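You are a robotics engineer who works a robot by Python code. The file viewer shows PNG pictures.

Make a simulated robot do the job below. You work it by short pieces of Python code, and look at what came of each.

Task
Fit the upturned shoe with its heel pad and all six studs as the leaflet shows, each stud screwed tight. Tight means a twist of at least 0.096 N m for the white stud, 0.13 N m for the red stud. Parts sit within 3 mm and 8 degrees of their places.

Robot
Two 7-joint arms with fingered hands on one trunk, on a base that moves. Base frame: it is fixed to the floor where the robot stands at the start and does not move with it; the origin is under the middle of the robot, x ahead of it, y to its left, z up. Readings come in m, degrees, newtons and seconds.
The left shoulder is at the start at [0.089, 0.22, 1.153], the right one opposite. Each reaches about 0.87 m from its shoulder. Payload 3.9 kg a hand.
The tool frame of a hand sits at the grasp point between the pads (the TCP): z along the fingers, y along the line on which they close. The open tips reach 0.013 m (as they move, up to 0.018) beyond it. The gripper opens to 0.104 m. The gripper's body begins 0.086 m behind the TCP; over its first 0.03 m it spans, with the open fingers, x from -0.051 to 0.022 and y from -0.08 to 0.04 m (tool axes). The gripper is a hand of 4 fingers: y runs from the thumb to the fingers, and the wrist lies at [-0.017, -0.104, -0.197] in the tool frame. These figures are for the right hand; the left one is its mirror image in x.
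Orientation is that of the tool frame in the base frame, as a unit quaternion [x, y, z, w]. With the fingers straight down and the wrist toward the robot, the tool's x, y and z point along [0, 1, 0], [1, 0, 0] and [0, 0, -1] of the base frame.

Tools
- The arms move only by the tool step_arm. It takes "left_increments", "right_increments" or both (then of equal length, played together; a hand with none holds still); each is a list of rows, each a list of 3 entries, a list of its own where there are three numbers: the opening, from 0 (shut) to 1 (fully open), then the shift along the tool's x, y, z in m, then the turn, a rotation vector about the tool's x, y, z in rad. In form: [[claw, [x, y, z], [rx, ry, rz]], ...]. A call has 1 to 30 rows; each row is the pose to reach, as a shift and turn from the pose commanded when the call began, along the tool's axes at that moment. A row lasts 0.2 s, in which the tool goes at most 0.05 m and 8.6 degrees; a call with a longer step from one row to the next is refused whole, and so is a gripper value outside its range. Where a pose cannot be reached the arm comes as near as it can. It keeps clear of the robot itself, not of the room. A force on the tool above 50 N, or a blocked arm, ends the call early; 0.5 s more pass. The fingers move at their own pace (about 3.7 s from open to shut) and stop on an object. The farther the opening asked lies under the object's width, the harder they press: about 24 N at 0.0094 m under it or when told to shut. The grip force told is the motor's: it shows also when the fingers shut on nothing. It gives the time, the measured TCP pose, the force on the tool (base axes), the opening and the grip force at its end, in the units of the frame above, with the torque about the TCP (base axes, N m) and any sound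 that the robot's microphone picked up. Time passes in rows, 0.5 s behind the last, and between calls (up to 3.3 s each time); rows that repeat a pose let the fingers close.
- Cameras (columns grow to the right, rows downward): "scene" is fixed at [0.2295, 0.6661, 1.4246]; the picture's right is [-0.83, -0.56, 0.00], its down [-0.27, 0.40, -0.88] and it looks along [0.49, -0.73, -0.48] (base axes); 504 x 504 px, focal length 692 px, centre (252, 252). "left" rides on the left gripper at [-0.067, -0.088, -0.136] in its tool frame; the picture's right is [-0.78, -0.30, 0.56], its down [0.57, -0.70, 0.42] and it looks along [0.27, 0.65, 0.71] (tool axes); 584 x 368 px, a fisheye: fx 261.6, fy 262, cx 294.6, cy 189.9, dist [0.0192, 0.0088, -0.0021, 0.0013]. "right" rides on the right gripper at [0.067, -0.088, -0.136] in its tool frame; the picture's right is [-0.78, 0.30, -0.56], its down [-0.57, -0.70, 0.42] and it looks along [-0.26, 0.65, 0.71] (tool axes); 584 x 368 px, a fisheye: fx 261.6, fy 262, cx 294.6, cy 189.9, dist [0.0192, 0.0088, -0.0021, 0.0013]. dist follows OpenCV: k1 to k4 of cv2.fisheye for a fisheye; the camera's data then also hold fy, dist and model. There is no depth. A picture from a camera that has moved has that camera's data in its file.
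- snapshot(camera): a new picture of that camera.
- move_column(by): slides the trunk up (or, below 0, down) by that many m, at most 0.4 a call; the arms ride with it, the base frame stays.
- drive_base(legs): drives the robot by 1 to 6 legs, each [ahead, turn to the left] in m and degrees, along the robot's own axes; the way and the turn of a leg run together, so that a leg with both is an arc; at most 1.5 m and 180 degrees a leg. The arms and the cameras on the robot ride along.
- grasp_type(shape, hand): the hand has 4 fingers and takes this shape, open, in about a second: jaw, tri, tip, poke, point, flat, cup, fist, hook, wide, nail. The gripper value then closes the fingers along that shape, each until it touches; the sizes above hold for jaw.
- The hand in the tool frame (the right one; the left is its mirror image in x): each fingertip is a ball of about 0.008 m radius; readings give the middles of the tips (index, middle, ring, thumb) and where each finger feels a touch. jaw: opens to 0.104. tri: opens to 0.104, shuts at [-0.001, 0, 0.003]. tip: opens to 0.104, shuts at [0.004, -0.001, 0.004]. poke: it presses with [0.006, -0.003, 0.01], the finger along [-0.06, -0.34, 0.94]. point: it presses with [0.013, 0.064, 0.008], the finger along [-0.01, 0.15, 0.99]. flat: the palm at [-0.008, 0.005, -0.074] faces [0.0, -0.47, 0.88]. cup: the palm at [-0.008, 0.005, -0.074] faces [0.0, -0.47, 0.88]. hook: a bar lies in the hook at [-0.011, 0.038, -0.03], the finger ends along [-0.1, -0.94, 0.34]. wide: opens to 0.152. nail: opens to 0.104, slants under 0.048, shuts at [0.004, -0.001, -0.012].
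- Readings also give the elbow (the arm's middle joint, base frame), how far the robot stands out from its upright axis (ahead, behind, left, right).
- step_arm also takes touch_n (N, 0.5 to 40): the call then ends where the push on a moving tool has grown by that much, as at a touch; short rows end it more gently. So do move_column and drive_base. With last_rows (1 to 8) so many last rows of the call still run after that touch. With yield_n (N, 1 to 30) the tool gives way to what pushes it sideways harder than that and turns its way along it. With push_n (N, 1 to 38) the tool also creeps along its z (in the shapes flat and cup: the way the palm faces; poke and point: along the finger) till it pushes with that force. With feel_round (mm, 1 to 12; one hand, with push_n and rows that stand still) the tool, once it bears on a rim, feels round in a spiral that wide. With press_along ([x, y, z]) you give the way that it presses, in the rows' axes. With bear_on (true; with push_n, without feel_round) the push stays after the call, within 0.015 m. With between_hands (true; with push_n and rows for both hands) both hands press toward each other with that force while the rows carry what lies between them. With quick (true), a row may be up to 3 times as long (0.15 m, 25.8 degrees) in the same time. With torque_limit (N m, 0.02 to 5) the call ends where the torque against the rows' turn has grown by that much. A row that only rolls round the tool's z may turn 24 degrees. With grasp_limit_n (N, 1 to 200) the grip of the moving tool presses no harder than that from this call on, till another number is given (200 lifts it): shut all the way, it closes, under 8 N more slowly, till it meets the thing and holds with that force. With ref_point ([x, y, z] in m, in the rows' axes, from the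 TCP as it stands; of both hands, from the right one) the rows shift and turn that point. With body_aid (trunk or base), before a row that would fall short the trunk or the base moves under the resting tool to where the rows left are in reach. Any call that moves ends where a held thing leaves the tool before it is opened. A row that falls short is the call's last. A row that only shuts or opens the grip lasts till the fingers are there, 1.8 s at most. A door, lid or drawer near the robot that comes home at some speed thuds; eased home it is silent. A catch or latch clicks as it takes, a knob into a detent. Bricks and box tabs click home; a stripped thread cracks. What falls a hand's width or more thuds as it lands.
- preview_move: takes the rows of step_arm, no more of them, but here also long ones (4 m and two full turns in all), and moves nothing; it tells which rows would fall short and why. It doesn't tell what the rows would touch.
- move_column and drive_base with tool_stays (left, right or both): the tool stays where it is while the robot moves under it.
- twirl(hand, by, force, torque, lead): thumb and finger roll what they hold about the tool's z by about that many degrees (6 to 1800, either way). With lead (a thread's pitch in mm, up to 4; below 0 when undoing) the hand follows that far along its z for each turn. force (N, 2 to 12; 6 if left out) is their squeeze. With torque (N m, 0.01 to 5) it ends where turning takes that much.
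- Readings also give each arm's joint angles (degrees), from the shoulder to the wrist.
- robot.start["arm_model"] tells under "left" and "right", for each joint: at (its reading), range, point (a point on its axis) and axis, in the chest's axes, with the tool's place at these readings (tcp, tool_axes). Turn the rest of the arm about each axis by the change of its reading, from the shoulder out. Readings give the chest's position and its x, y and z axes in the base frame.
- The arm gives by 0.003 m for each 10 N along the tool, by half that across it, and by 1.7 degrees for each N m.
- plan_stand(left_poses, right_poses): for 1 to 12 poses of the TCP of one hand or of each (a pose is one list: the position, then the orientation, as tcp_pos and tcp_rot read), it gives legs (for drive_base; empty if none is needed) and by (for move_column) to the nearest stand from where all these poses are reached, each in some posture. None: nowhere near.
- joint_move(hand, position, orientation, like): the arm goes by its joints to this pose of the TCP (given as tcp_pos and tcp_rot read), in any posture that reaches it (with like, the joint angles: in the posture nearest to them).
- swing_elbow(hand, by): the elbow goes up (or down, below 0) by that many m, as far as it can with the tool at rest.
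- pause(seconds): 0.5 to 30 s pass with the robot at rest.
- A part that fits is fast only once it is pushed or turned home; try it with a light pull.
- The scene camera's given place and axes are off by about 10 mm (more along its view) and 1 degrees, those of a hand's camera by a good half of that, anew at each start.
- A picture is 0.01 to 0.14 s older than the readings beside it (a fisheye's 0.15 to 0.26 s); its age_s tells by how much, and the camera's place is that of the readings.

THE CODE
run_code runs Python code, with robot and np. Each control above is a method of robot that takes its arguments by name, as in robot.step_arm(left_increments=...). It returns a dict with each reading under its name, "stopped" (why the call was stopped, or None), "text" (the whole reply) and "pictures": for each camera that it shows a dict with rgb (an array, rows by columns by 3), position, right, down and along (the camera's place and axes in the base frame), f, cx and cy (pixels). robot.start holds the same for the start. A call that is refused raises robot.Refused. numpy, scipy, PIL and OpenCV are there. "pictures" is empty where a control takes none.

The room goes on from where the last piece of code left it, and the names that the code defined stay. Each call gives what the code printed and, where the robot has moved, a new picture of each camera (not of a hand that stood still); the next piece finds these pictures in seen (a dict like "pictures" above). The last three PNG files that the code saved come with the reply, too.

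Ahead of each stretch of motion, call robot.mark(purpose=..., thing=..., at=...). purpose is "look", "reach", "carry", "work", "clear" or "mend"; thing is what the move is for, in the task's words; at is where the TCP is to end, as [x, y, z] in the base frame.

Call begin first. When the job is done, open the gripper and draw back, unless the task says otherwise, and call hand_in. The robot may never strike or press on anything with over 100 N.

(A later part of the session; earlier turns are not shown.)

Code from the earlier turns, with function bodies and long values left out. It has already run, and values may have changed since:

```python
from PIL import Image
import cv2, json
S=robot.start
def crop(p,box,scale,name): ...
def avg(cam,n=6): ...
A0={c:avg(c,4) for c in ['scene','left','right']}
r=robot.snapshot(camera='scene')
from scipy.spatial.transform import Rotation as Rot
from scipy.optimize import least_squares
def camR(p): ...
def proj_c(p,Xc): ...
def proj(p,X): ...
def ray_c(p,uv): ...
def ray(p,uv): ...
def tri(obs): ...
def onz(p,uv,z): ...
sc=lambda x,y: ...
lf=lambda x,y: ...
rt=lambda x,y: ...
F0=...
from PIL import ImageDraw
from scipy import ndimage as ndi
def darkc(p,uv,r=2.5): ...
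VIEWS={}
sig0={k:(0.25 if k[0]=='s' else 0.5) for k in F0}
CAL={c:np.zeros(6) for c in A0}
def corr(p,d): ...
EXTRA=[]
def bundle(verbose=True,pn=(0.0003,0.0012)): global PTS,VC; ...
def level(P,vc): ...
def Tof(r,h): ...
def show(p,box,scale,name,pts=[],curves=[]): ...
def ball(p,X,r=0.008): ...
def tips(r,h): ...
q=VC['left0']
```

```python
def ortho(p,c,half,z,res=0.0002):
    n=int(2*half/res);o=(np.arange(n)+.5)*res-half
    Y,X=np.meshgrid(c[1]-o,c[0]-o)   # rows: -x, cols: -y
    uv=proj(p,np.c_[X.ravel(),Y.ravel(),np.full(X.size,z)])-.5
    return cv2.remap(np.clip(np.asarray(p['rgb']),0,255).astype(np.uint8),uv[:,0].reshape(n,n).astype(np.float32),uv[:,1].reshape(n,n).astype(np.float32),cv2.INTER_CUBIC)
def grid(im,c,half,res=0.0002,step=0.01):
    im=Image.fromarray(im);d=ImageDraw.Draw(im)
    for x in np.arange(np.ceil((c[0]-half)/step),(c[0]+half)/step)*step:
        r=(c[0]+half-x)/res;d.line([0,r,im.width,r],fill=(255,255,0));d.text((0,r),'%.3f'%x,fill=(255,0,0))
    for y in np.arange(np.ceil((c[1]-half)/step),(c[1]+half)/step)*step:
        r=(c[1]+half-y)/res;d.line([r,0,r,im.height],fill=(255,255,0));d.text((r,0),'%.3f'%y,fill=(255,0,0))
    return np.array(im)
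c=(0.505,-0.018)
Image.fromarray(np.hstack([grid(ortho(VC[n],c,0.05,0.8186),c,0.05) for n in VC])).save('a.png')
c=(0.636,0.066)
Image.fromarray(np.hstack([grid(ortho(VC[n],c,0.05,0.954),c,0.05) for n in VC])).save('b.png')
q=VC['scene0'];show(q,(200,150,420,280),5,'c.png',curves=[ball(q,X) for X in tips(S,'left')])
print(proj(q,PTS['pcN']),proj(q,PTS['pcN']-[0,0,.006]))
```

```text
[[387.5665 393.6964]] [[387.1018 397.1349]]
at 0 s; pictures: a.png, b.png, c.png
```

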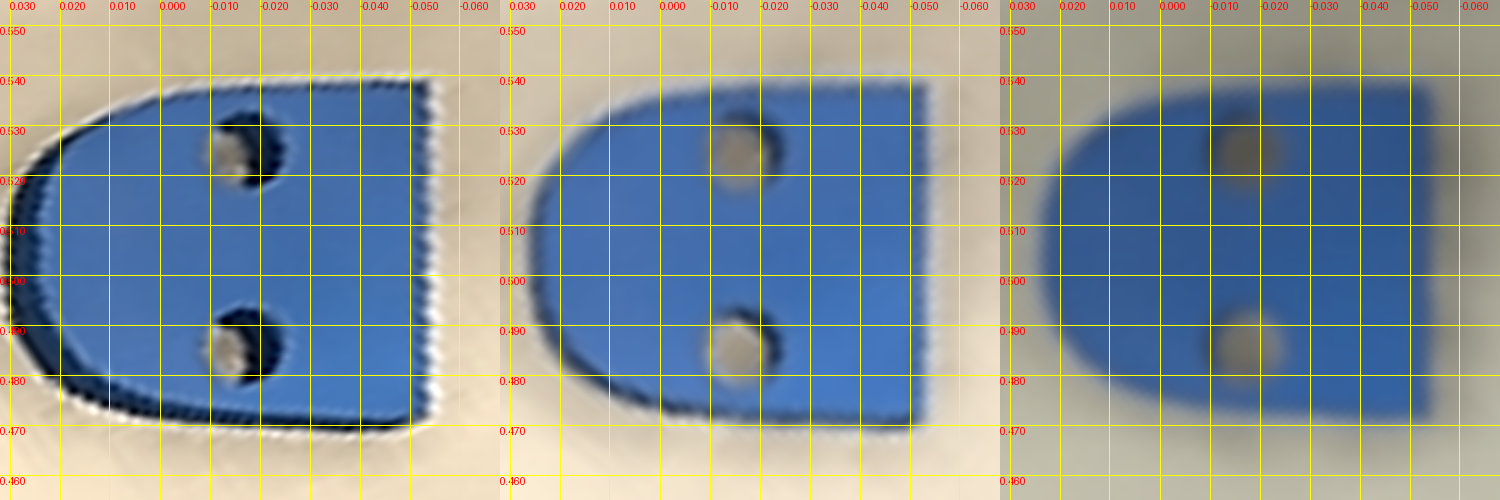

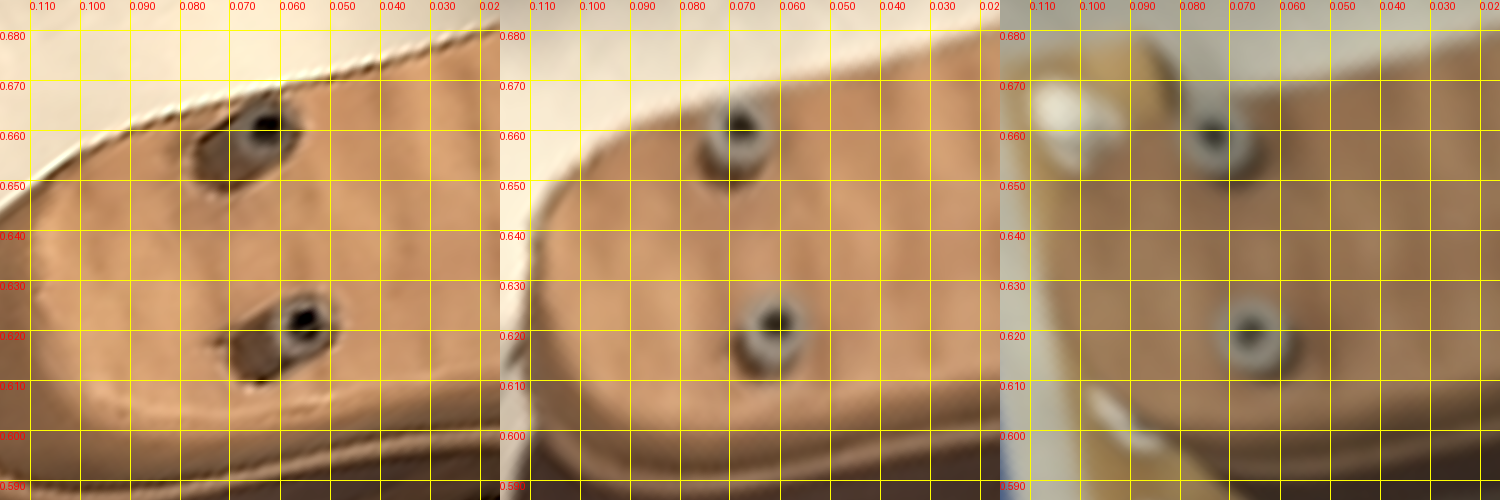

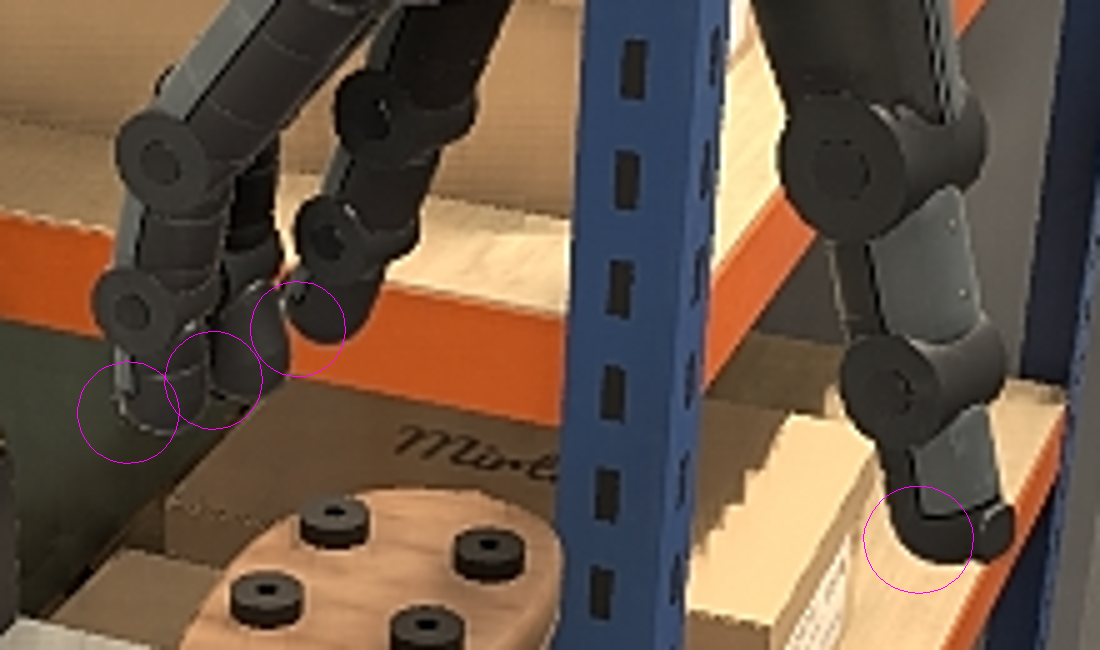

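```python
KNOWN=[]
tl=tips(S,'left');tr=tips(S,'right')
for X,uv in zip(tl,[(163,388),(248,357),(331,302),(945,513)]): KNOWN.append(('scene0',X,np.array([200,150])+np.array(uv)/5,2.0))
for X,uv in zip(tr,[(302,180),(388,246),(480,300)]): KNOWN.append(('right0',X,np.array([230,130])+np.array(uv)/4,2.0))
for X,uv in zip(tl,[(373,168),(285,232),(190,292)]): KNOWN.append(('left0',X,np.array([190,130])+np.array(uv)/4,2.0))
EXTRA.append(lambda P,vc:np.concatenate([(proj(vc[n],X)[0]-uv)/s for n,X,uv,s in KNOWN]))
bundle()
RD=np.array([[0,1,0],[1,0,0],[0,0,-1.]])
def Ryaw(a): return Rot.from_euler('z',a,degrees=True).as_matrix()@RD
LAST=S
def rows_to(h,wps,R1,op,v=0.2,n=None,op0=None,w=30,frm=None):
    """smooth rows through waypoints (base frame), ends at orientation R1"""
    t0,R0=Tof(LAST,h) if frm is None else frm
    P=np.vstack([t0,np.atleast_2d(np.array(wps,float))])
    for i in range(4 if len(P)>2 else 0):   # round the corners
        Q=[P[0]]
        for a,b in zip(P[:-1],P[1:]): Q+=[.75*a+.25*b,.25*a+.75*b]
        P=np.array(Q+[P[-1]])
    s=np.r_[0,np.cumsum(np.linalg.norm(np.diff(P,axis=0),axis=1))]
    rv=np.zeros(3) if R1 is None else Rot.from_matrix(R0.T@R1).as_rotvec()
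    if n is None: n=int(max(2,np.ceil(1.5*s[-1]/v/0.2),np.ceil(1.5*np.degrees(np.linalg.norm(rv))/w/0.2)))
    rows=[]
    for i in range(1,n+1):
        u=i/n;u=3*u*u-2*u**3
        X=np.array([np.interp(u*s[-1],s,P[:,k]) for k in range(3)])
        o=op if op0 is None else op0+(op-op0)*min(1,1.3*i/n)
        rows.append([float(o),(R0.T@(X-t0)).tolist(),(rv*u).tolist()])
    return rows
def rep(r,h):
    t,R=Tof(r,h);e=Rot.from_matrix(R@RD.T).as_euler('xyz',degrees=True)
    print('t',r['t'],'stop:',r['stopped'],'|',h,t,e.round(2),'F',r[h+'_wrist_force'],'T',r[h+'_torque'],'gap',r[h+'_finger_gap'],'grip',r[h+'_gripper_force'])
def step(h,rows,full=False,**kw):
    global LAST
    r=robot.step_arm(**{h+'_increments':rows},**kw);LAST=r
    if full: print(r['text'])
    else: rep(r,h)
    return r
pc=(PTS['pF']+PTS['pN'])/2
rows=rows_to('right',[[pc[0]-0.005,pc[1]-0.02,1.02],[pc[0],pc[1]-0.007,pc[2]+0.005]],RD,0.85)
print(robot.preview_move(right_increments=rows)['text'])
```

```text
scene0 rms 0.2 {}
left0 rms 0.37 {}
right0 rms 0.21 {}
scene [ 0.0003 -0.0004 -0.016   0.0071  0.0113 -0.0094] [0.0026 0.0024 0.0043 0.0038 0.0043 0.0042]
left [ 0.      0.0021  0.0103  0.0016 -0.0073 -0.0034] [0.0015 0.0013 0.0023 0.0045 0.005  0.003 ]
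right [ 0.0003 -0.0009  0.0008 -0.004  -0.0018  0.0086] [0.0016 0.0013 0.0023 0.0047 0.0052 0.0033]
R1 [0.7055 0.1798 0.8402] [0.0034 0.0022 0.0036]
R2 [0.5902 0.155  0.8402] [0.0025 0.0017 0.0036]
W1 [0.7453 0.1878 0.8339] [0.0035 0.002  0.0035]
W2 [0.6675 0.1713 0.8339] [0.003  0.002  0.0035]
W3 [0.6287 0.1629 0.8339] [0.0027 0.0018 0.0035]
W4 [0.5511 0.1463 0.8339] [0.0022 0.0017 0.0035]
b1 [0.6012 0.0922 0.8177] [0.0025 0.0014 0.0038]
b2 [ 0.6228 -0.0263  0.8177] [0.0026 0.0015 0.0038]
pF [ 0.5276 -0.0155  0.8111] [0.0022 0.0014 0.0038]
pN [ 0.488  -0.0155  0.8111] [0.0021 0.0014 0.0038]
pcF [ 0.5406 -0.0525  0.8111] [0.0023 0.0014 0.0038]
pcN [ 0.4736 -0.0518  0.8111] [0.002  0.0015 0.0038]
rk1 [0.5313 0.1211 0.8185] [0.0021 0.0015 0.0036]
rk2 [0.5237 0.1616 0.8184] [0.0021 0.0015 0.0036]
sFF [ 0.6903 -0.0763  0.954 ] [0.0027 0.0012 0.0028]
sFN [ 0.6435 -0.0849  0.954 ] [0.0024 0.0012 0.0028]
sHF [0.6595 0.0717 0.9538] [0.0023 0.0011 0.0025]
sHN [0.6203 0.0644 0.9538] [0.0021 0.0011 0.0025]
sMF [ 0.6813 -0.0271  0.9539] [0.0026 0.0011 0.0028]
sMN [ 0.6346 -0.0358  0.954 ] [0.0023 0.0011 0.0028]
every row is in reach
right fingertips at the last pose, as now bent (base frame): [[0.567, -0.01, 0.814], [0.568, -0.033, 0.813], [0.567, -0.057, 0.817], [0.448, -0.022, 0.816]]
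at 0 s; pictures: scene
```

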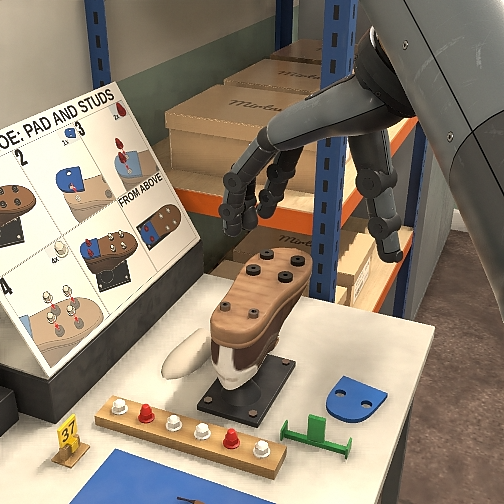

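```python
tgt=[0.5075,-0.0225,0.85]
robot.mark(purpose='reach',thing='heel pad',at=[0.5075,-0.0225,0.818])
LAST=robot.grasp_type(shape='tri',hand='right')
r=step('right',rows_to('right',[[0.503,-0.035,1.02],tgt],RD,0.82,op0=1.0,v=0.25),full=True)
A1={c:avg(c,4) for c in ['scene','left','right']};r1=r
show(A1['right'],(60,20,400,330),3.5,'a.png')
```

```text
t: 3.5
left_tcp_pos: [0.4473, 0.2373, 1.1876]
left_tcp_rot: [0.707, 0.707, -0.001, -0.001]
left_wrist_force: [-0.2, 0.4, -0.9]
left_torque: [-0.01, -0.01, 0.0]
left_finger_gap: 0.1037
left_gripper_force: 0.2
left_shape: jaw
left_fingertips: [[-0.0125, 0.0587, 0.0034], [0.0108, 0.0599, 0.004], [0.0352, 0.0595, -0.0002], [-0.0002, -0.0598, 0.0012]]
left_joint angles: [64.4, 100.6, -24.2, 115.3, -82.4, 87.9, -141.3]
left_elbow: [0.1413, 0.4913, 1.2411]
right_tcp_pos: [0.5063, -0.0218, 0.8484]
right_tcp_rot: [0.707, 0.707, 0.0, 0.0]
right_wrist_force: [-0.7, -1.1, -0.9]
right_torque: [-0.01, 0.01, -0.02]
right_finger_gap: 0.0853
right_gripper_force: 0.1
right_shape: tri
right_fingertips: [[0.0111, 0.0504, 0.0047], [-0.0117, 0.0496, 0.0038], [-0.0297, -0.0062, -0.0539], [-0.0008, -0.0508, 0.0029]]
right_joint angles: [54.8, 45.6, -57.1, 112.5, -144.0, 84.5, -109.0]
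right_elbow: [0.3106, -0.3748, 1.0493]
right joints allow a turn about the tool's z of: [300.0, -50.0]
trunk travel left (down, up): [-0.595, 0.345]
robot x, y, heading: [-0.0029, -0.0039, 0.1]
stands out: [0.581, 0.235, 0.563, 0.441]
chest position: [-0.0003, 0.0003, 1.1416]
chest axes: [[1.0, -0.0001, -0.0001], [0.0001, 1.0, 0.0], [0.0001, 0.0, 1.0]]
at 4 s; pictures: scene, right, a.png
```

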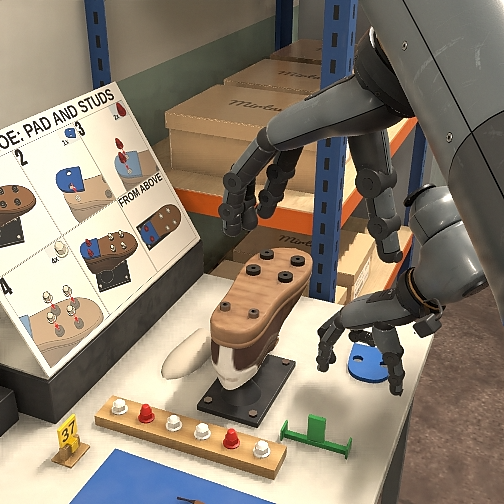

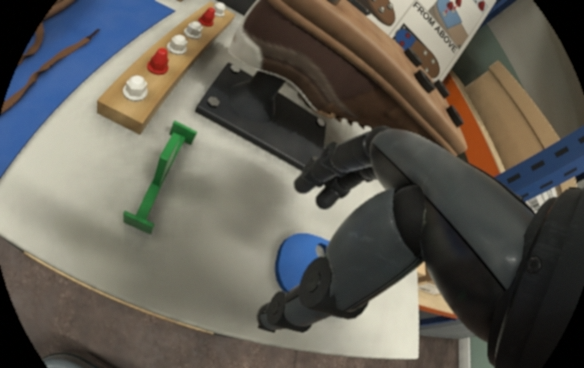

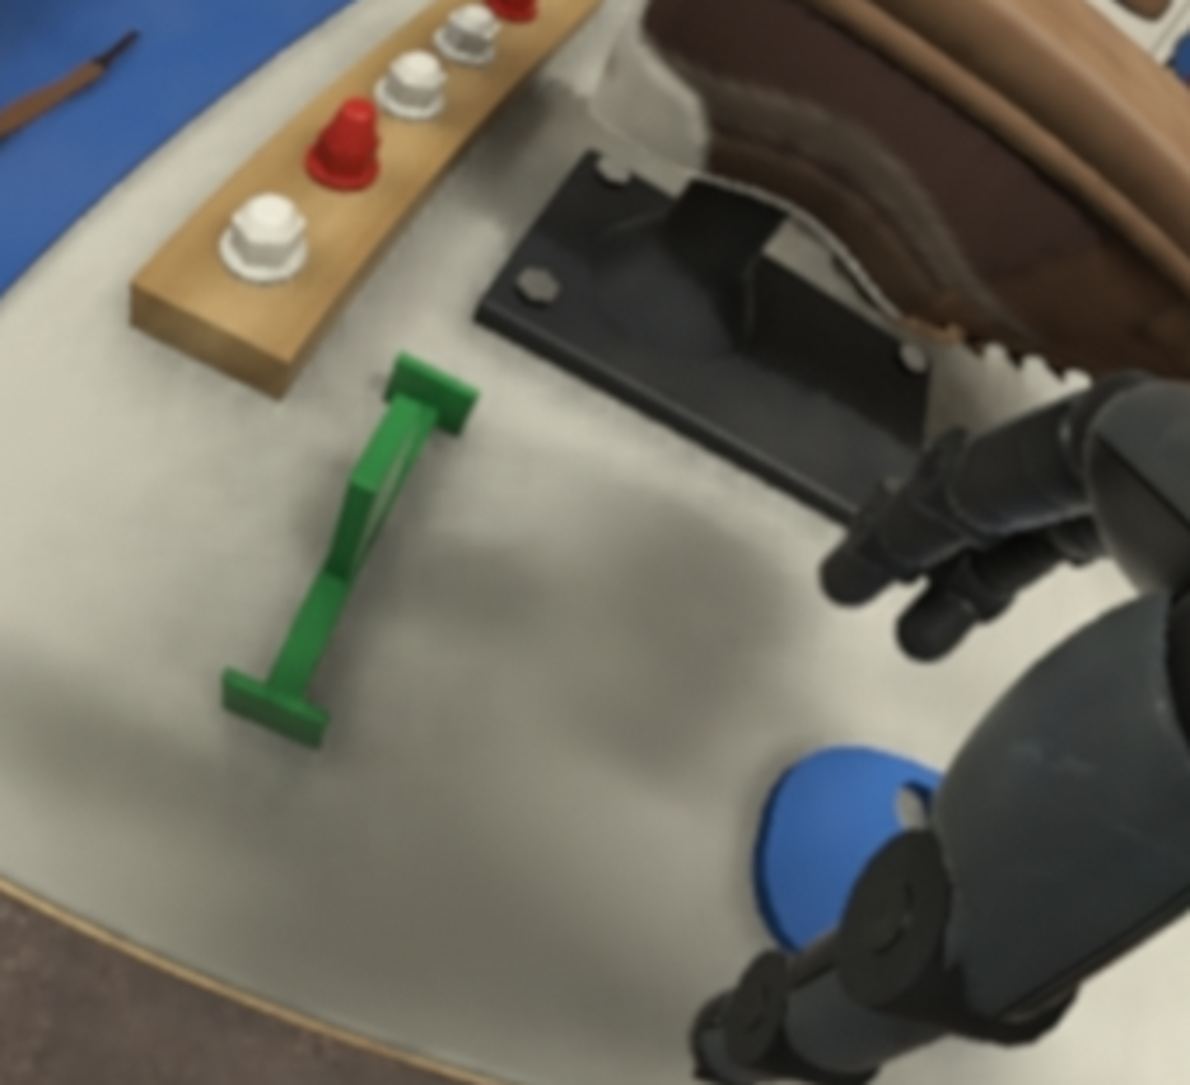

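```python
f=lambda x,y:np.array([60+x/3.5,20+y/3.5])
VIEWS['right1']=('right',A1['right'],{'b1':(f(538,284),.5),'rk1':(f(289,364),.5),'rk2':(f(131,287),.5),'W4':(f(270,208),.7),'R2':(f(360,108),.7),'W3':(f(421,62),.7),'W2':(f(474,14),.7),'b3':(f(615,171),.7)})
VIEWS['scene0'][2]['b3']=(sc(512,677),.5)
bundle()
q=VC['right1'];print((proj(q,PTS['pF'])-[60,20])*3.5)
def circ(c,r,n=48):
    t=np.linspace(0,2*np.pi,n);return np.array(c)+r*np.c_[np.cos(t),np.sin(t),0*t]
show(q,(230,130,420,360),4,'a.png',curves=[ball(q,X) for X in tips(r1,'right')]+[circ(PTS['pF'],.0075),circ(PTS['pN'],.0075)])
q=corr(A1['scene'],CAL['scene']);show(q,(300,300,430,420),7,'b.png',curves=[ball(q,X) for X in tips(r1,'right')]+[circ(PTS['pF'],.0075),circ(PTS['pN'],.0075)])
q=corr(A1['left'],CAL['left']);show(q,(420,80,570,250),6,'c.png',curves=[ball(q,X) for X in tips(r1,'right')]+[circ(PTS['pF'],.0075),circ(PTS['pN'],.0075)])
```

```text
scene0 rms 0.19 {}
left0 rms 0.44 {'rk1': [0.0, -1.2]}
right0 rms 0.24 {}
right1 rms 0.22 {}
scene [ 0.0004 -0.0001 -0.0159  0.0075  0.0114 -0.01  ] [0.0025 0.0022 0.0029 0.0029 0.0037 0.0038]
left [-0.0002  0.002   0.0107  0.0015 -0.0056 -0.0043] [0.0014 0.0012 0.0021 0.0038 0.0044 0.0029]
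right [-0.0008 -0.0014 -0.0004 -0.0049  0.0027  0.0072] [0.0011 0.001  0.0018 0.0039 0.0031 0.0027]
R1 [0.7058 0.179  0.8394] [0.0028 0.0018 0.0021]
R2 [0.5907 0.1538 0.8394] [0.0021 0.0012 0.002 ]
W1 [0.7453 0.1872 0.8338] [0.0029 0.0016 0.002 ]
W2 [0.6672 0.1709 0.8338] [0.0025 0.0013 0.002 ]
W3 [0.629  0.1621 0.8338] [0.0022 0.0013 0.002 ]
W4 [0.5514 0.1458 0.8338] [0.0018 0.0012 0.002 ]
b1 [0.6012 0.0914 0.817 ] [0.0021 0.0011 0.0022]
b2 [ 0.6231 -0.0272  0.817 ] [0.0021 0.0013 0.0022]
b3 [0.6657 0.1025 0.8165] [0.0025 0.0013 0.0023]
pF [ 0.5276 -0.0162  0.811 ] [0.0019 0.0012 0.0024]
pN [ 0.488  -0.0162  0.811 ] [0.0018 0.0012 0.0024]
pcF [ 0.5406 -0.0532  0.811 ] [0.002  0.0012 0.0024]
pcN [ 0.4736 -0.0525  0.8109] [0.0018 0.0012 0.0024]
rk1 [0.5321 0.1196 0.8177] [0.0018 0.0011 0.0022]
rk2 [0.5233 0.1611 0.8179] [0.0018 0.0012 0.0021]
sFF [ 0.6903 -0.0766  0.9541] [0.002  0.0011 0.0017]
sFN [ 0.6435 -0.0852  0.9541] [0.0018 0.0011 0.0017]
sHF [0.6594 0.0713 0.9537] [0.0018 0.001  0.0015]
sHN [0.6203 0.0641 0.9537] [0.0017 0.001  0.0015]
sMF [ 0.6812 -0.0274  0.954 ] [0.0019 0.0011 0.0017]
sMN [ 0.6345 -0.036   0.9541] [0.0018 0.001  0.0017]
[[752.8657 733.743 ]]
at 4 s; pictures: a.png, b.png, c.png
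```

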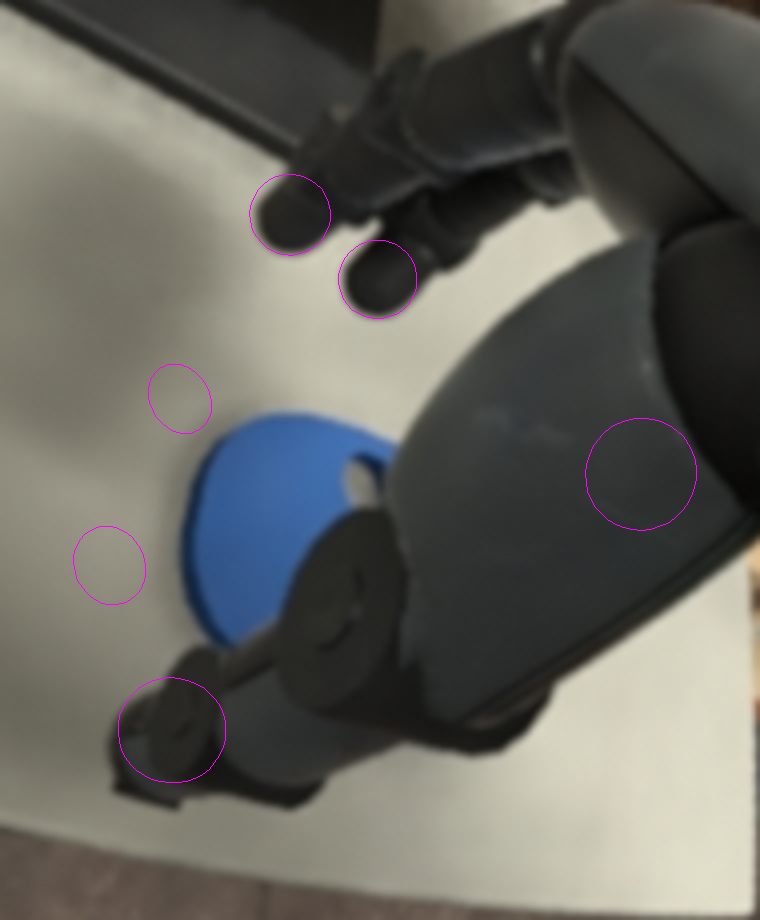

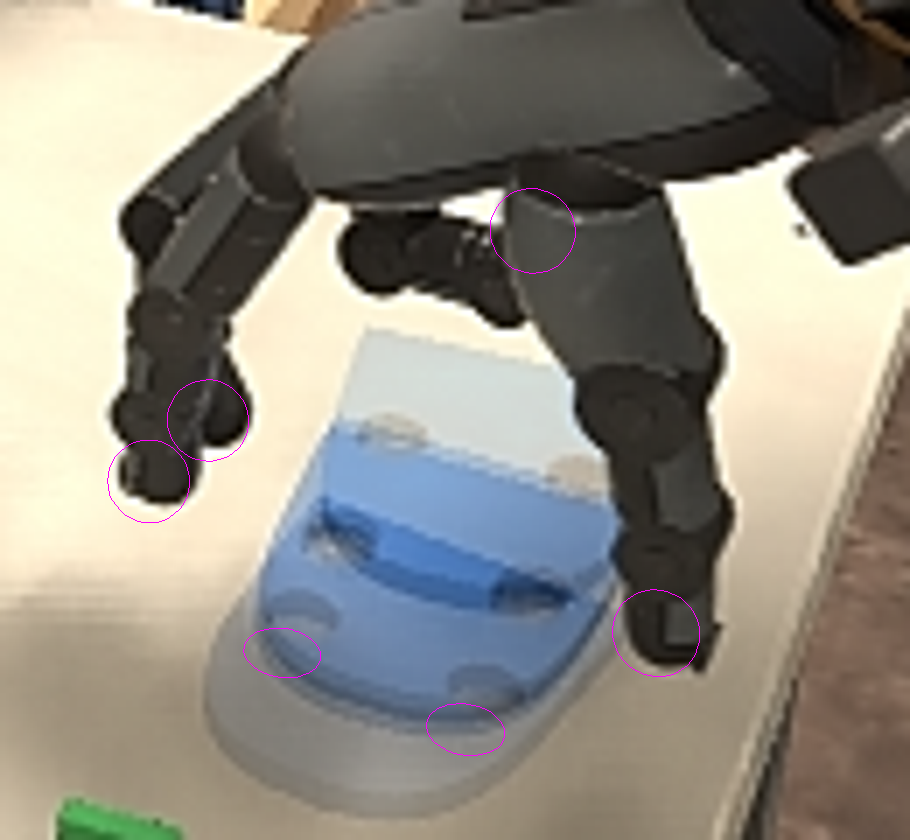

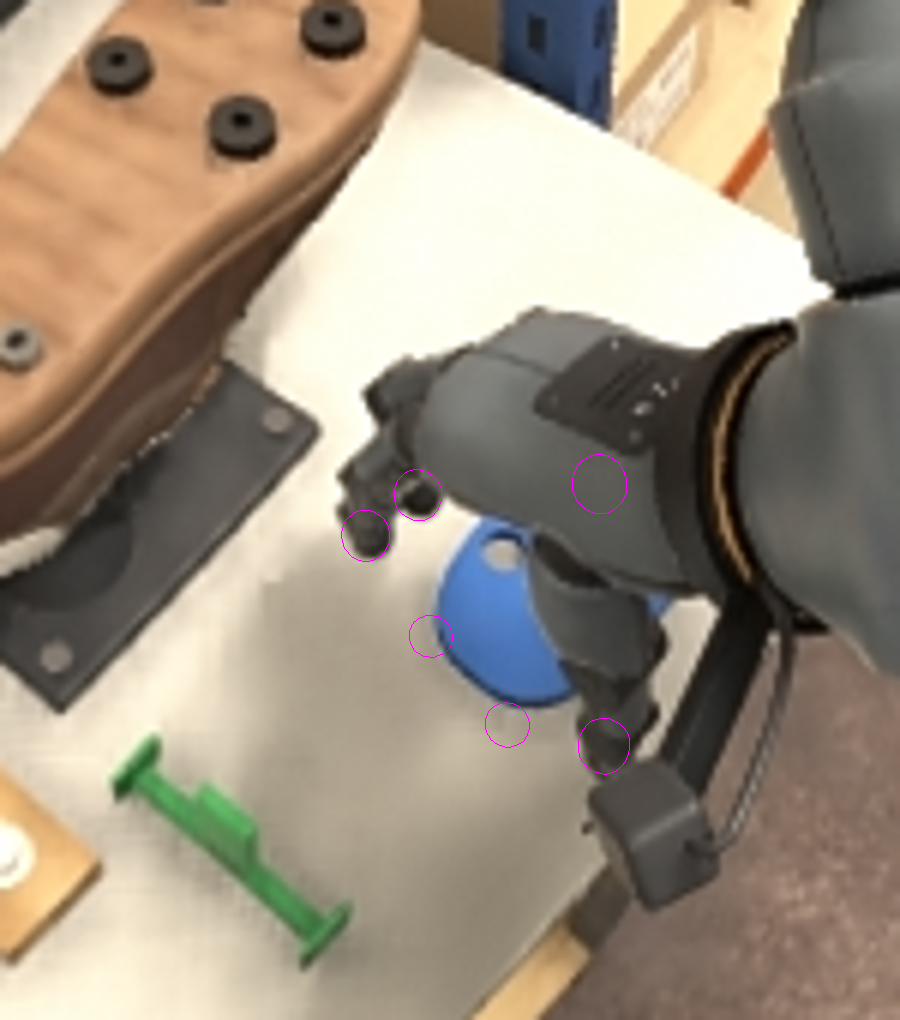

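```python
ims=[]
for i in range(3):
    p=robot.snapshot(camera='scene')['pictures']['scene'];q=corr(p,CAL['scene'])
    c=(0.505,-0.06)
    ims.append(grid(ortho(q,c,0.06,0.811,res=0.00025),c,0.06,res=0.00025))
Image.fromarray(np.hstack(ims)).save('a.png')
A1={c:avg(c,4) for c in ['scene','left','right']}
c=(0.505,-0.06)
Image.fromarray(np.hstack([grid(ortho(corr(A1[n],CAL[n]),c,0.06,0.811,res=0.00025),c,0.06,res=0.00025) for n in A1])).save('b.png')
show(A1['scene'],(0,200,504,504),2.5,'c.png')
```

```text
at 4 s; pictures: a.png, b.png, c.png
```

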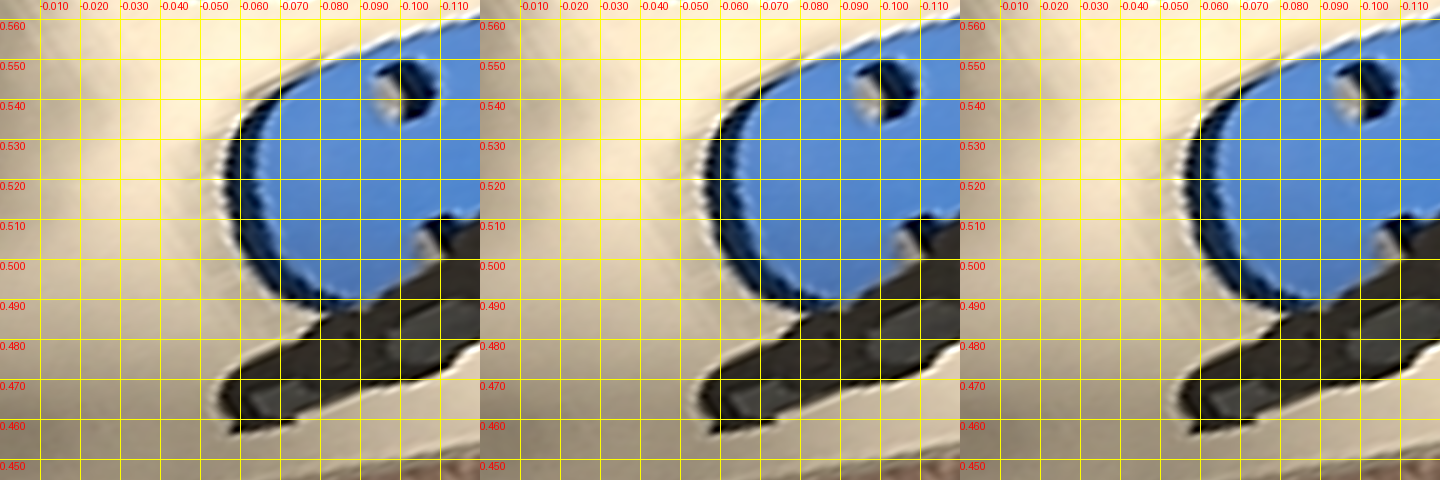

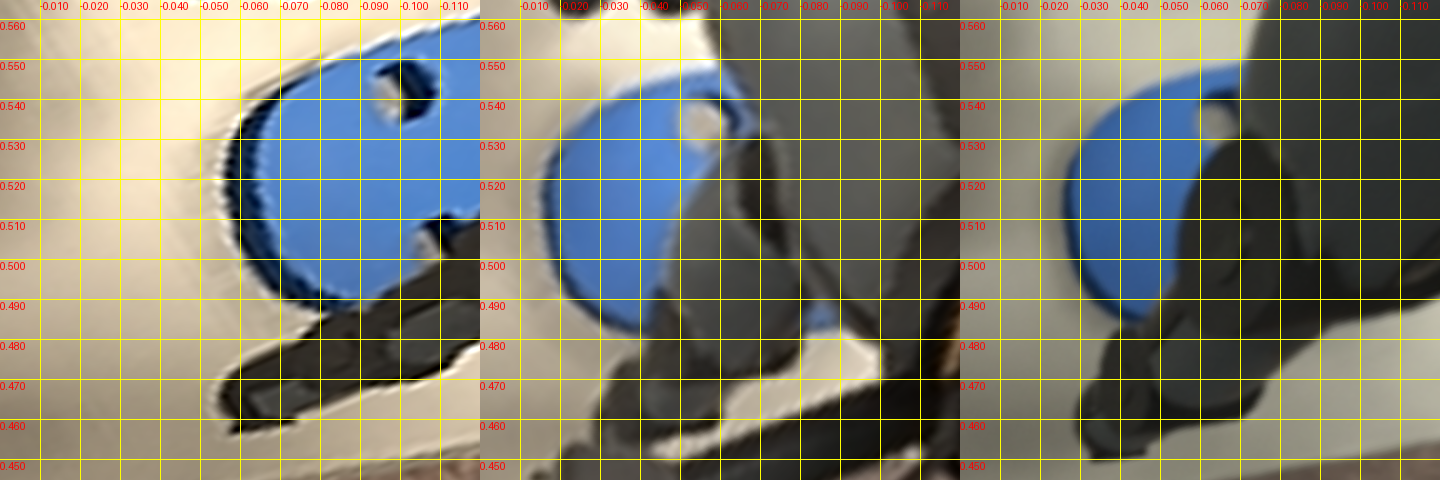

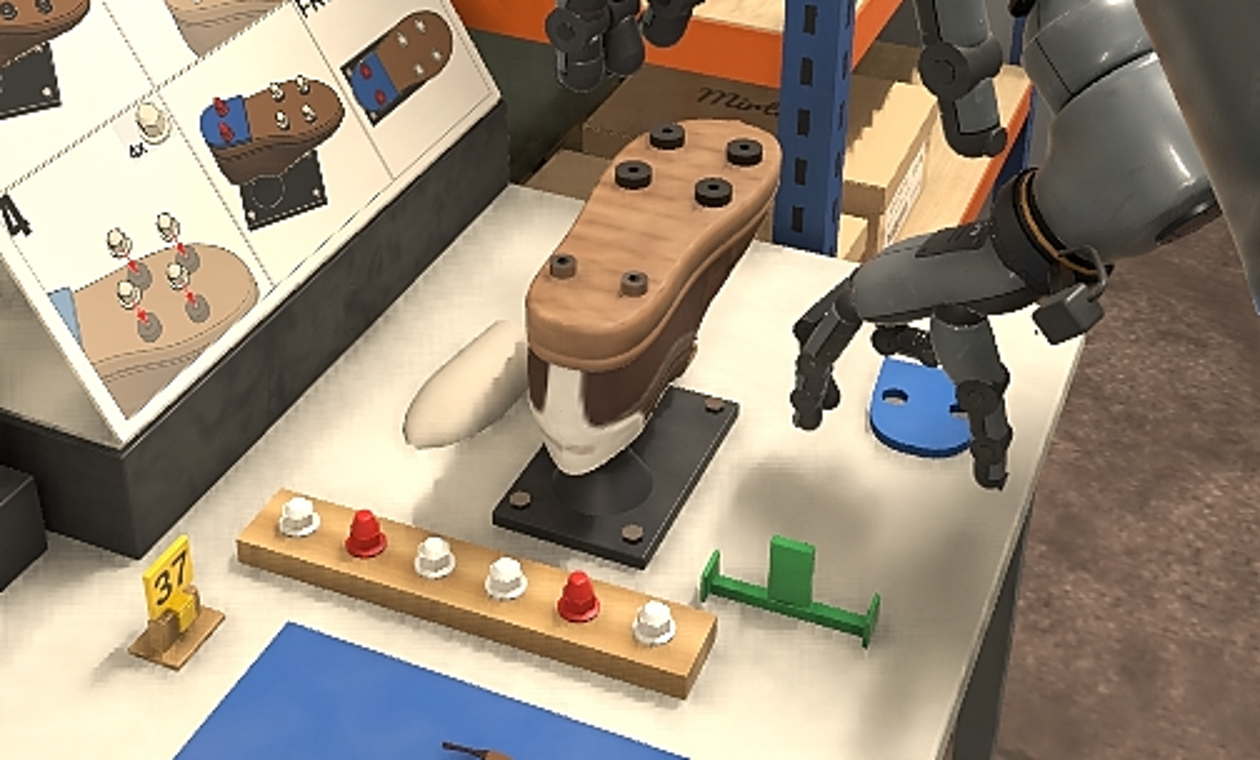

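```python
print({c:A1[c]['age_s'] for c in A1})
LAST=r=robot.pause(seconds=1.0);rep(r,'right')
A1={c:avg(c,4) for c in ['scene','left','right']}
c=(0.525,-0.11)
Image.fromarray(np.hstack([grid(ortho(corr(A1[n],CAL[n]),c,0.06,0.811,res=0.00025),c,0.06,res=0.00025) for n in A1])).save('b.png')
show(A1['scene'],(0,200,504,504),2.5,'c.png')
```

```text
{'scene': 0.052, 'left': 0.243, 'right': 0.178}
t 5.1 stop: None | right [ 0.5044 -0.023   0.849 ] [0. 0. 0.] F [-0.2, 0.3, 0.0] T [0.0, 0.0, -0.02] gap 0.0853 grip 0.2
at 5 s; pictures: scene, b.png, c.png
```

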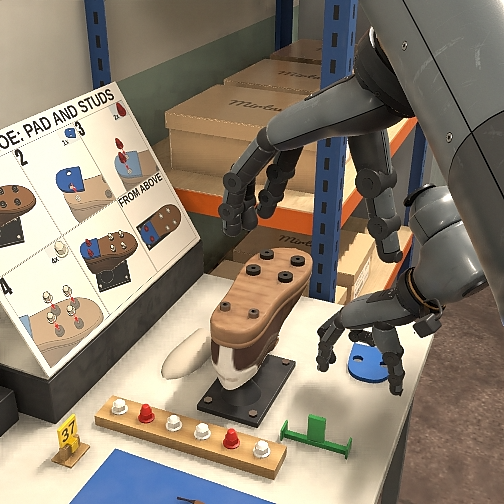

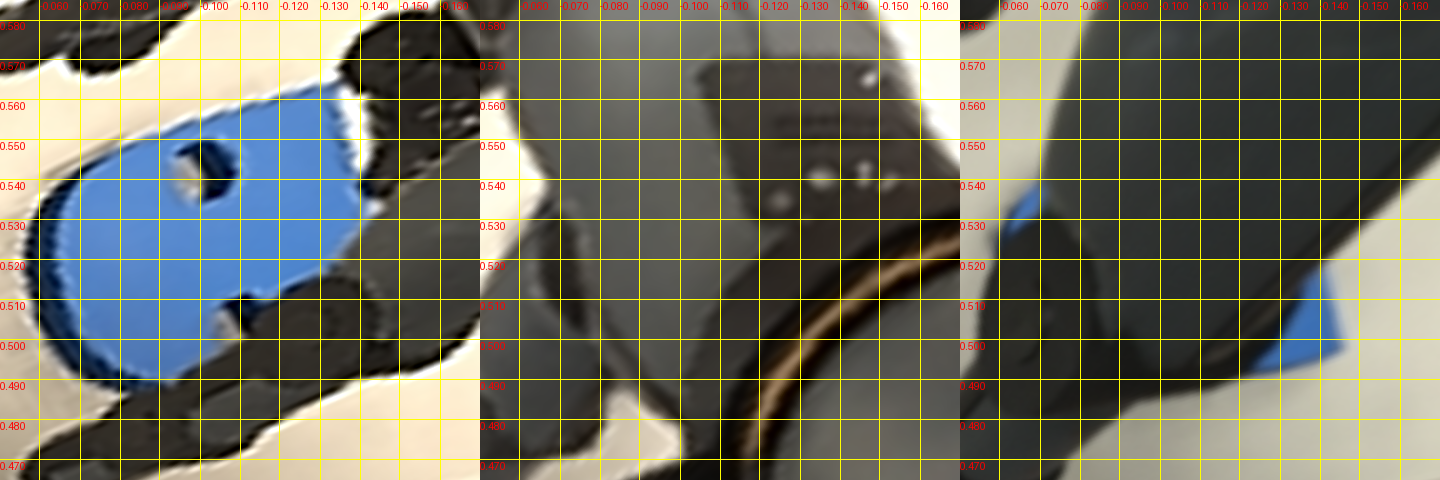

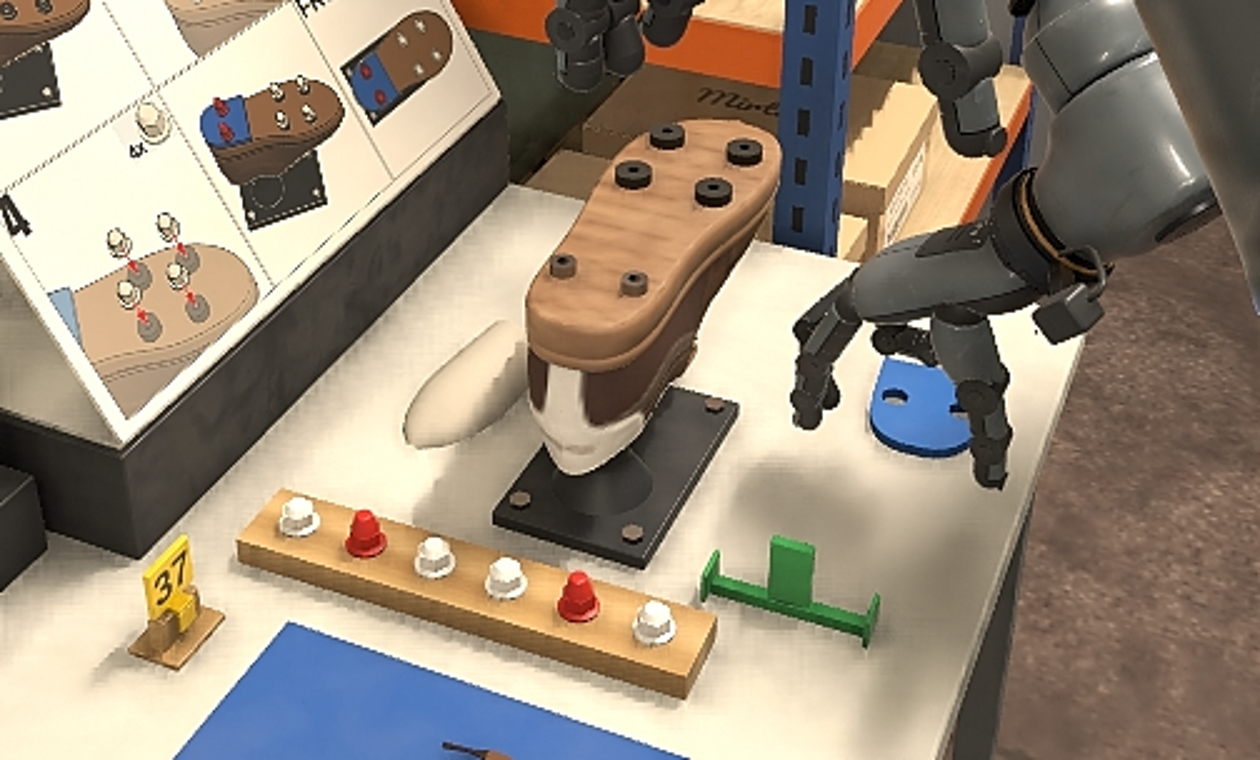

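```python
for p in [A0['right'],VIEWS['right1'][1],A1['right']]: print(p['position'],p['right'],p['along'])
for p in [A0['left'],A1['left']]: print(p['position'],p['right'],p['along'])
def fk(r,h):
    m=S['arm_model'][h];X=np.array(m['tcp']);R=np.array(m['tool_axes']).T
    d=np.radians(np.array(r[h+'_joint angles'])-m['at'])
    for i in range(6,-1,-1):
        a=np.array(m['axis'][i]);Q=Rot.from_rotvec(a/np.linalg.norm(a)*d[i]).as_matrix();p=np.array(m['point'][i]);X=p+Q@(X-p);R=Q@R
    C=np.array(r['chest axes']).T
    return np.array(r['chest position'])+C@X,C@R
for q in [S,r1,LAST]: print(fk(q,'right')[0],q['right_tcp_pos'],fk(q,'left')[0],q['left_tcp_pos'])
```

```text
[ 0.448  -0.1213  1.2715] [ 0.2973 -0.7757  0.5567] [ 0.6473 -0.2648 -0.7147]
[0.417  0.0456 0.9856] [ 0.2967 -0.7754  0.5574] [ 0.6489 -0.2646 -0.7135]
[0.4171 0.0456 0.9857] [ 0.2965 -0.7754  0.5576] [ 0.6488 -0.2649 -0.7135]
[0.3578 0.1687 1.3238] [-0.2967 -0.7757 -0.5571] [ 0.648   0.265  -0.7141]
[0.358  0.1688 1.3236] [-0.2967 -0.7757 -0.5571] [ 0.6479  0.265  -0.7141]
[ 0.5355 -0.1884  1.1347] [0.5355, -0.1888, 1.1343] [0.4458 0.2362 1.1869] [0.4472, 0.2374, 1.1876]
[ 0.506  -0.0223  0.8495] [0.5063, -0.0218, 0.8484] [0.4464 0.2363 1.1869] [0.4473, 0.2373, 1.1876]
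[ 0.5051 -0.0224  0.8492] [0.5044, -0.023, 0.849] [0.4462 0.2372 1.1869] [0.4474, 0.2375, 1.1875]
at 5 s; pictures: none, as the robot has not moved
```

```python
Rm={'left':RD.T@camR(A0['left'])}
Mx=np.diag([-1,1,1.]);Rm['right']=Mx@Rm['left']@Mx
om={'left':np.array([-0.0674,-0.088,-0.1364]),'right':np.array([0.0674,-0.088,-0.1364])}
def pose_pic(p,h):
    R=camR(p)@Rm[h].T;return np.array(p['position'])-R@om[h],R
def now(h): return pose_pic(robot.snapshot(camera=h)['pictures'][h],h)
def eul(R): return Rot.from_matrix(R@RD.T).as_euler('xyz',degrees=True).round(2)
def rep(r,h):
    t,R=now(h)
    print('t',r['t'],'stop:',r['stopped'],'|',h,t,eul(R),'read',r[h+'_tcp_pos'],'F',r[h+'_wrist_force'],'T',r[h+'_torque'],'gap',r[h+'_finger_gap'],'grip',r[h+'_gripper_force'])
    known=('t','left_','right_tcp','right_wrist','right_torque','right_finger','right_grip','right_shape','right_joint','right_elbow','trunk travel','robot x','stands out','chest')
    for l in r['text'].split('\n'):
        k=l.split(':')[0]
        if k not in S: print('   ',l)
def tipsn(h):
    t,R=now(h);return t+np.array(LAST[h+'_fingertips'])@R.T
def go(h,wps,R1,op,v=0.2,n=None,op0=None,w=30,**kw):
    return step(h,rows_to(h,wps,R1,op,v=v,n=n,op0=op0,w=w,frm=now(h)),**kw)
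print(now('right')[0],eul(now('right')[1]))
g=np.array([0.524,-0.1115])
robot.mark(purpose='reach',thing='heel pad',at=[g[0],g[1],0.819])
r=go('right',[[*g,0.85],[*g,0.829]],Ryaw(13),0.82,v=0.15)
B={c:corr(avg(c,2),CAL[c]) for c in ['scene','right']}
c=(0.525,-0.11)
Image.fromarray(np.hstack([grid(ortho(B[n],c,0.06,0.811,res=0.00025),c,0.06,res=0.00025) for n in B])).save('b.png')
print(tipsn('right'))
```

```text
[ 0.5052 -0.0218  0.8494] [-0.02 -0.05  0.02]
t 6.7 stop: None | right [ 0.525  -0.1109  0.8296] [ 0.17  0.15 12.9 ] read [0.5253, -0.1114, 0.8295] F [0.3, -0.2, -0.4] T [0.05, 0.02, 0.03] gap 0.0853 grip 0.1
    right joints allow a turn about the tool's z of: [320.0, -20.0]
[[ 0.5716 -0.0888  0.8248]
 [ 0.5759 -0.1112  0.8256]
 [ 0.5257 -0.1414  0.8834]
 [ 0.4756 -0.123   0.8268]]
at 7 s; pictures: scene, right, b.png
```

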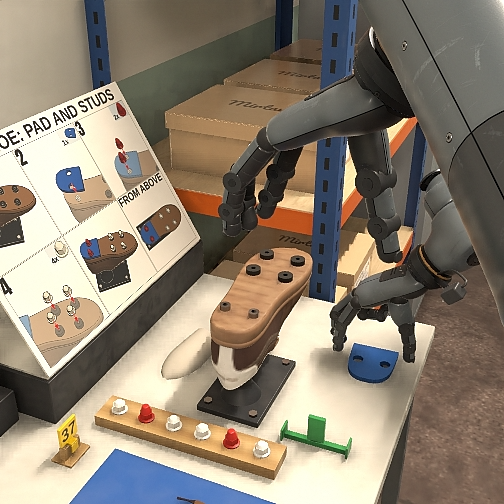

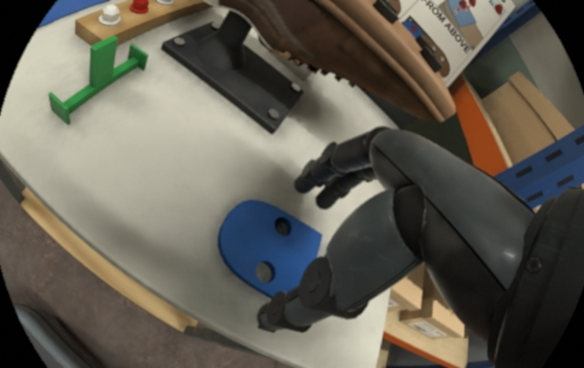

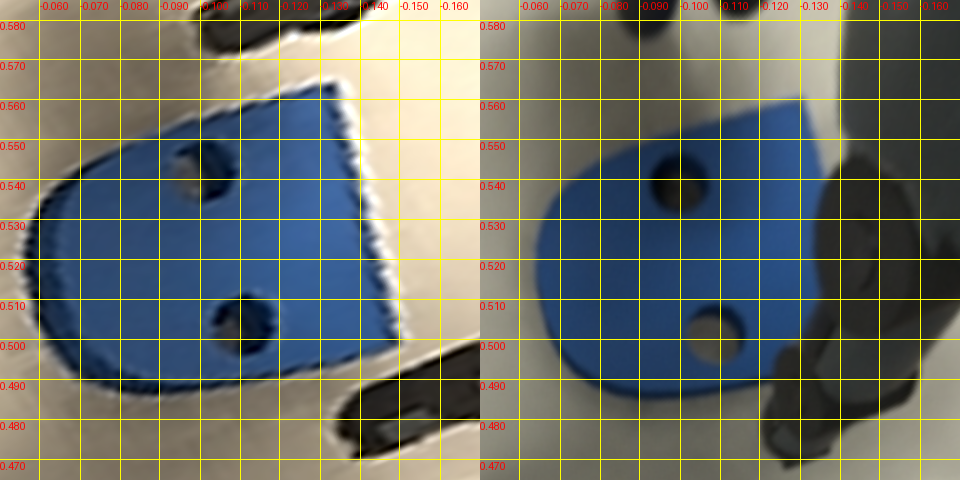

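```python
def uvof(q,x,y,z): return proj(q,np.array([x,y,z]))[0]
raw=avg('right',2)
VIEWS['right2']=('right',raw,{'qF':(uvof(B['right'],0.539,-0.0999,0.811),.5),'qN':(uvof(B['right'],0.501,-0.1091,0.811),.5),'qcF':(uvof(B['right'],0.5612,-0.131,0.811),.5),'b1':(np.array([180.0,41.5]),.8),'b2':(np.array([273.5,113.5]),.8)})
VIEWS['scene0'][2].update({'qF':(uvof(B['scene'],0.542,-0.101,0.811),.5),'qN':(uvof(B['scene'],0.5035,-0.111,0.811),.5),'qcF':(uvof(B['scene'],0.564,-0.134,0.811),.5)})
EXTRA.append(lambda P,vc:np.array([P[k][2]-P['pF'][2] for k in ['qF','qN','qcF']])/0.0002)
bundle()
pc=(PTS['qF']+PTS['qN'])/2;print(pc, np.degrees(np.arctan2(*(PTS['qF']-PTS['qN'])[[1,0]])))
g=pc[:2]+0.0065*np.array([0.225,-0.974])
r=go('right',[[*g,0.810]],Ryaw(13.3),0.78,n=6,touch_n=2.0)
print(r['text']);print(tipsn('right'))
```

```text
scene0 rms 0.2 {}
left0 rms 0.47 {'R2': [-0.3, -1.8], 'rk1': [0.0, -1.2]}
right0 rms 0.26 {}
right1 rms 0.25 {}
right2 rms 0.36 {}
scene [ 0.0001 -0.002  -0.0196  0.0044  0.0107 -0.0065] [0.0024 0.0021 0.0026 0.0026 0.0032 0.0034]
left [-0.0001  0.0022  0.0111  0.0023 -0.0066 -0.002 ] [0.0014 0.0012 0.0021 0.0037 0.0043 0.0028]
right [-0.0008 -0.0012  0.0002 -0.0068  0.0043  0.0079] [0.001  0.001  0.0017 0.0038 0.0029 0.0025]
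R1 [0.7084 0.1795 0.8366] [0.0025 0.0017 0.0018]
R2 [0.5925 0.1542 0.8366] [0.0018 0.0011 0.0018]
W1 [0.7482 0.1876 0.8308] [0.0025 0.0016 0.0017]
W2 [0.6697 0.1713 0.8308] [0.0022 0.0013 0.0017]
W3 [0.6311 0.1625 0.8308] [0.0019 0.0012 0.0017]
W4 [0.5529 0.1463 0.8308] [0.0016 0.0011 0.0017]
b1 [0.6033 0.0913 0.8132] [0.0017 0.001  0.0017]
b2 [ 0.6244 -0.0276  0.8132] [0.0018 0.0011 0.0017]
b3 [0.6682 0.1023 0.8131] [0.0022 0.0012 0.002 ]
pF [ 0.5286 -0.0165  0.8073] [0.0017 0.0011 0.002 ]
pN [ 0.4887 -0.0163  0.8073] [0.0016 0.0011 0.002 ]
pcF [ 0.5416 -0.0536  0.8073] [0.0017 0.0011 0.002 ]
pcN [ 0.4741 -0.0528  0.8073] [0.0016 0.0011 0.002 ]
qF [ 0.5424 -0.1014  0.8073] [0.0018 0.0011 0.002 ]
qN [ 0.5034 -0.1108  0.8073] [0.0017 0.0011 0.002 ]
qcF [ 0.5648 -0.1335  0.8074] [0.0019 0.0013 0.002 ]
rk1 [0.5334 0.12   0.8144] [0.0016 0.001  0.0019]
rk2 [0.5246 0.1619 0.8148] [0.0016 0.0011 0.0018]
sFF [ 0.6918 -0.0775  0.9517] [0.0017 0.001  0.0015]
sFN [ 0.6447 -0.086   0.9517] [0.0016 0.001  0.0015]
sHF [0.6611 0.0711 0.9516] [0.0016 0.001  0.0013]
sHN [0.6216 0.0639 0.9516] [0.0015 0.0009 0.0013]
sMF [ 0.6828 -0.0281  0.9516] [0.0016 0.001  0.0014]
sMN [ 0.6358 -0.0367  0.9517] [0.0015 0.0009 0.0014]
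[ 0.5229 -0.1061  0.8073] 13.505558692164517
t 8.5 stop: stopped in row 6 (right hand): the force on the tool changed by as much as was asked; the commanded pose now lies on the row's line, as far along as the tool got | right [ 0.5274 -0.114   0.8119] [-0.3  -0.16 13.29] read [0.526, -0.1124, 0.8133] F [1.0, 0.3, 0.4] T [0.02, -0.02, -0.03] gap 0.0806 grip 0.0
    right_touch: [-, [-0.0078, 0.0494, 0.0128], -, -]
    right joints allow a turn about the tool's z of: [350.0, -20.0]
    stopped in row 6 (right hand): the force on the tool changed by as much as was asked; the commanded pose now lies on the row's line, as far along as the tool got
t: 8.5
left_tcp_pos: [0.4473, 0.2375, 1.1874]
left_tcp_rot: [0.707, 0.707, -0.001, -0.001]
left_wrist_force: [0.4, -0.5, -0.5]
left_torque: [0.0, -0.01, 0.02]
left_finger_gap: 0.1037
left_gripper_force: 0.1
left_shape: jaw
left_fingertips: [[-0.0125, 0.0587, 0.0034], [0.0108, 0.0599, 0.004], [0.0352, 0.0595, -0.0002], [-0.0002, -0.0598, 0.0012]]
left_joint angles: [64.4, 100.7, -24.2, 115.3, -82.4, 87.9, -141.3]
left_elbow: [0.1413, 0.4913, 1.2411]
right_tcp_pos: [0.526, -0.1124, 0.8133]
right_tcp_rot: [0.62, 0.785, -0.001, 0.003]
right_wrist_force: [1.0, 0.3, 0.4]
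right_torque: [0.02, -0.02, -0.03]
right_finger_gap: 0.0806
right_gripper_force: 0.0
right_shape: tri
right_fingertips: [[0.0106, 0.0475, 0.0039], [-0.0111, 0.0486, 0.0039], [-0.0297, -0.0062, -0.0539], [0.0003, -0.0487, 0.0033]]
right_touch: [-, [-0.0078, 0.0494, 0.0128], -, -]
right_joint angles: [47.0, 63.1, -56.7, 111.5, -134.9, 59.4, -129.7]
right_elbow: [0.2553, -0.4439, 1.0709]
right joints allow a turn about the tool's z of: [350.0, -20.0]
trunk travel left (down, up): [-0.595, 0.345]
robot x, y, heading: [-0.0029, -0.0039, 0.1]
stands out: [0.604, 0.235, 0.563, 0.514]
chest position: [-0.0003, 0.0004, 1.1415]
chest axes: [[1.0, -0.0001, -0.0001], [0.0001, 1.0, -0.0001], [0.0001, 0.0001, 1.0]]
stopped in row 6 (right hand): the force on the tool changed by as much as was asked; the commanded pose now lies on the row's line, as far along as the tool got
[[ 0.5712 -0.0927  0.8081]
 [ 0.5772 -0.1136  0.8082]
 [ 0.5279 -0.1441  0.8659]
 [ 0.4799 -0.1249  0.8085]]
at 9 s; pictures: scene, right
```

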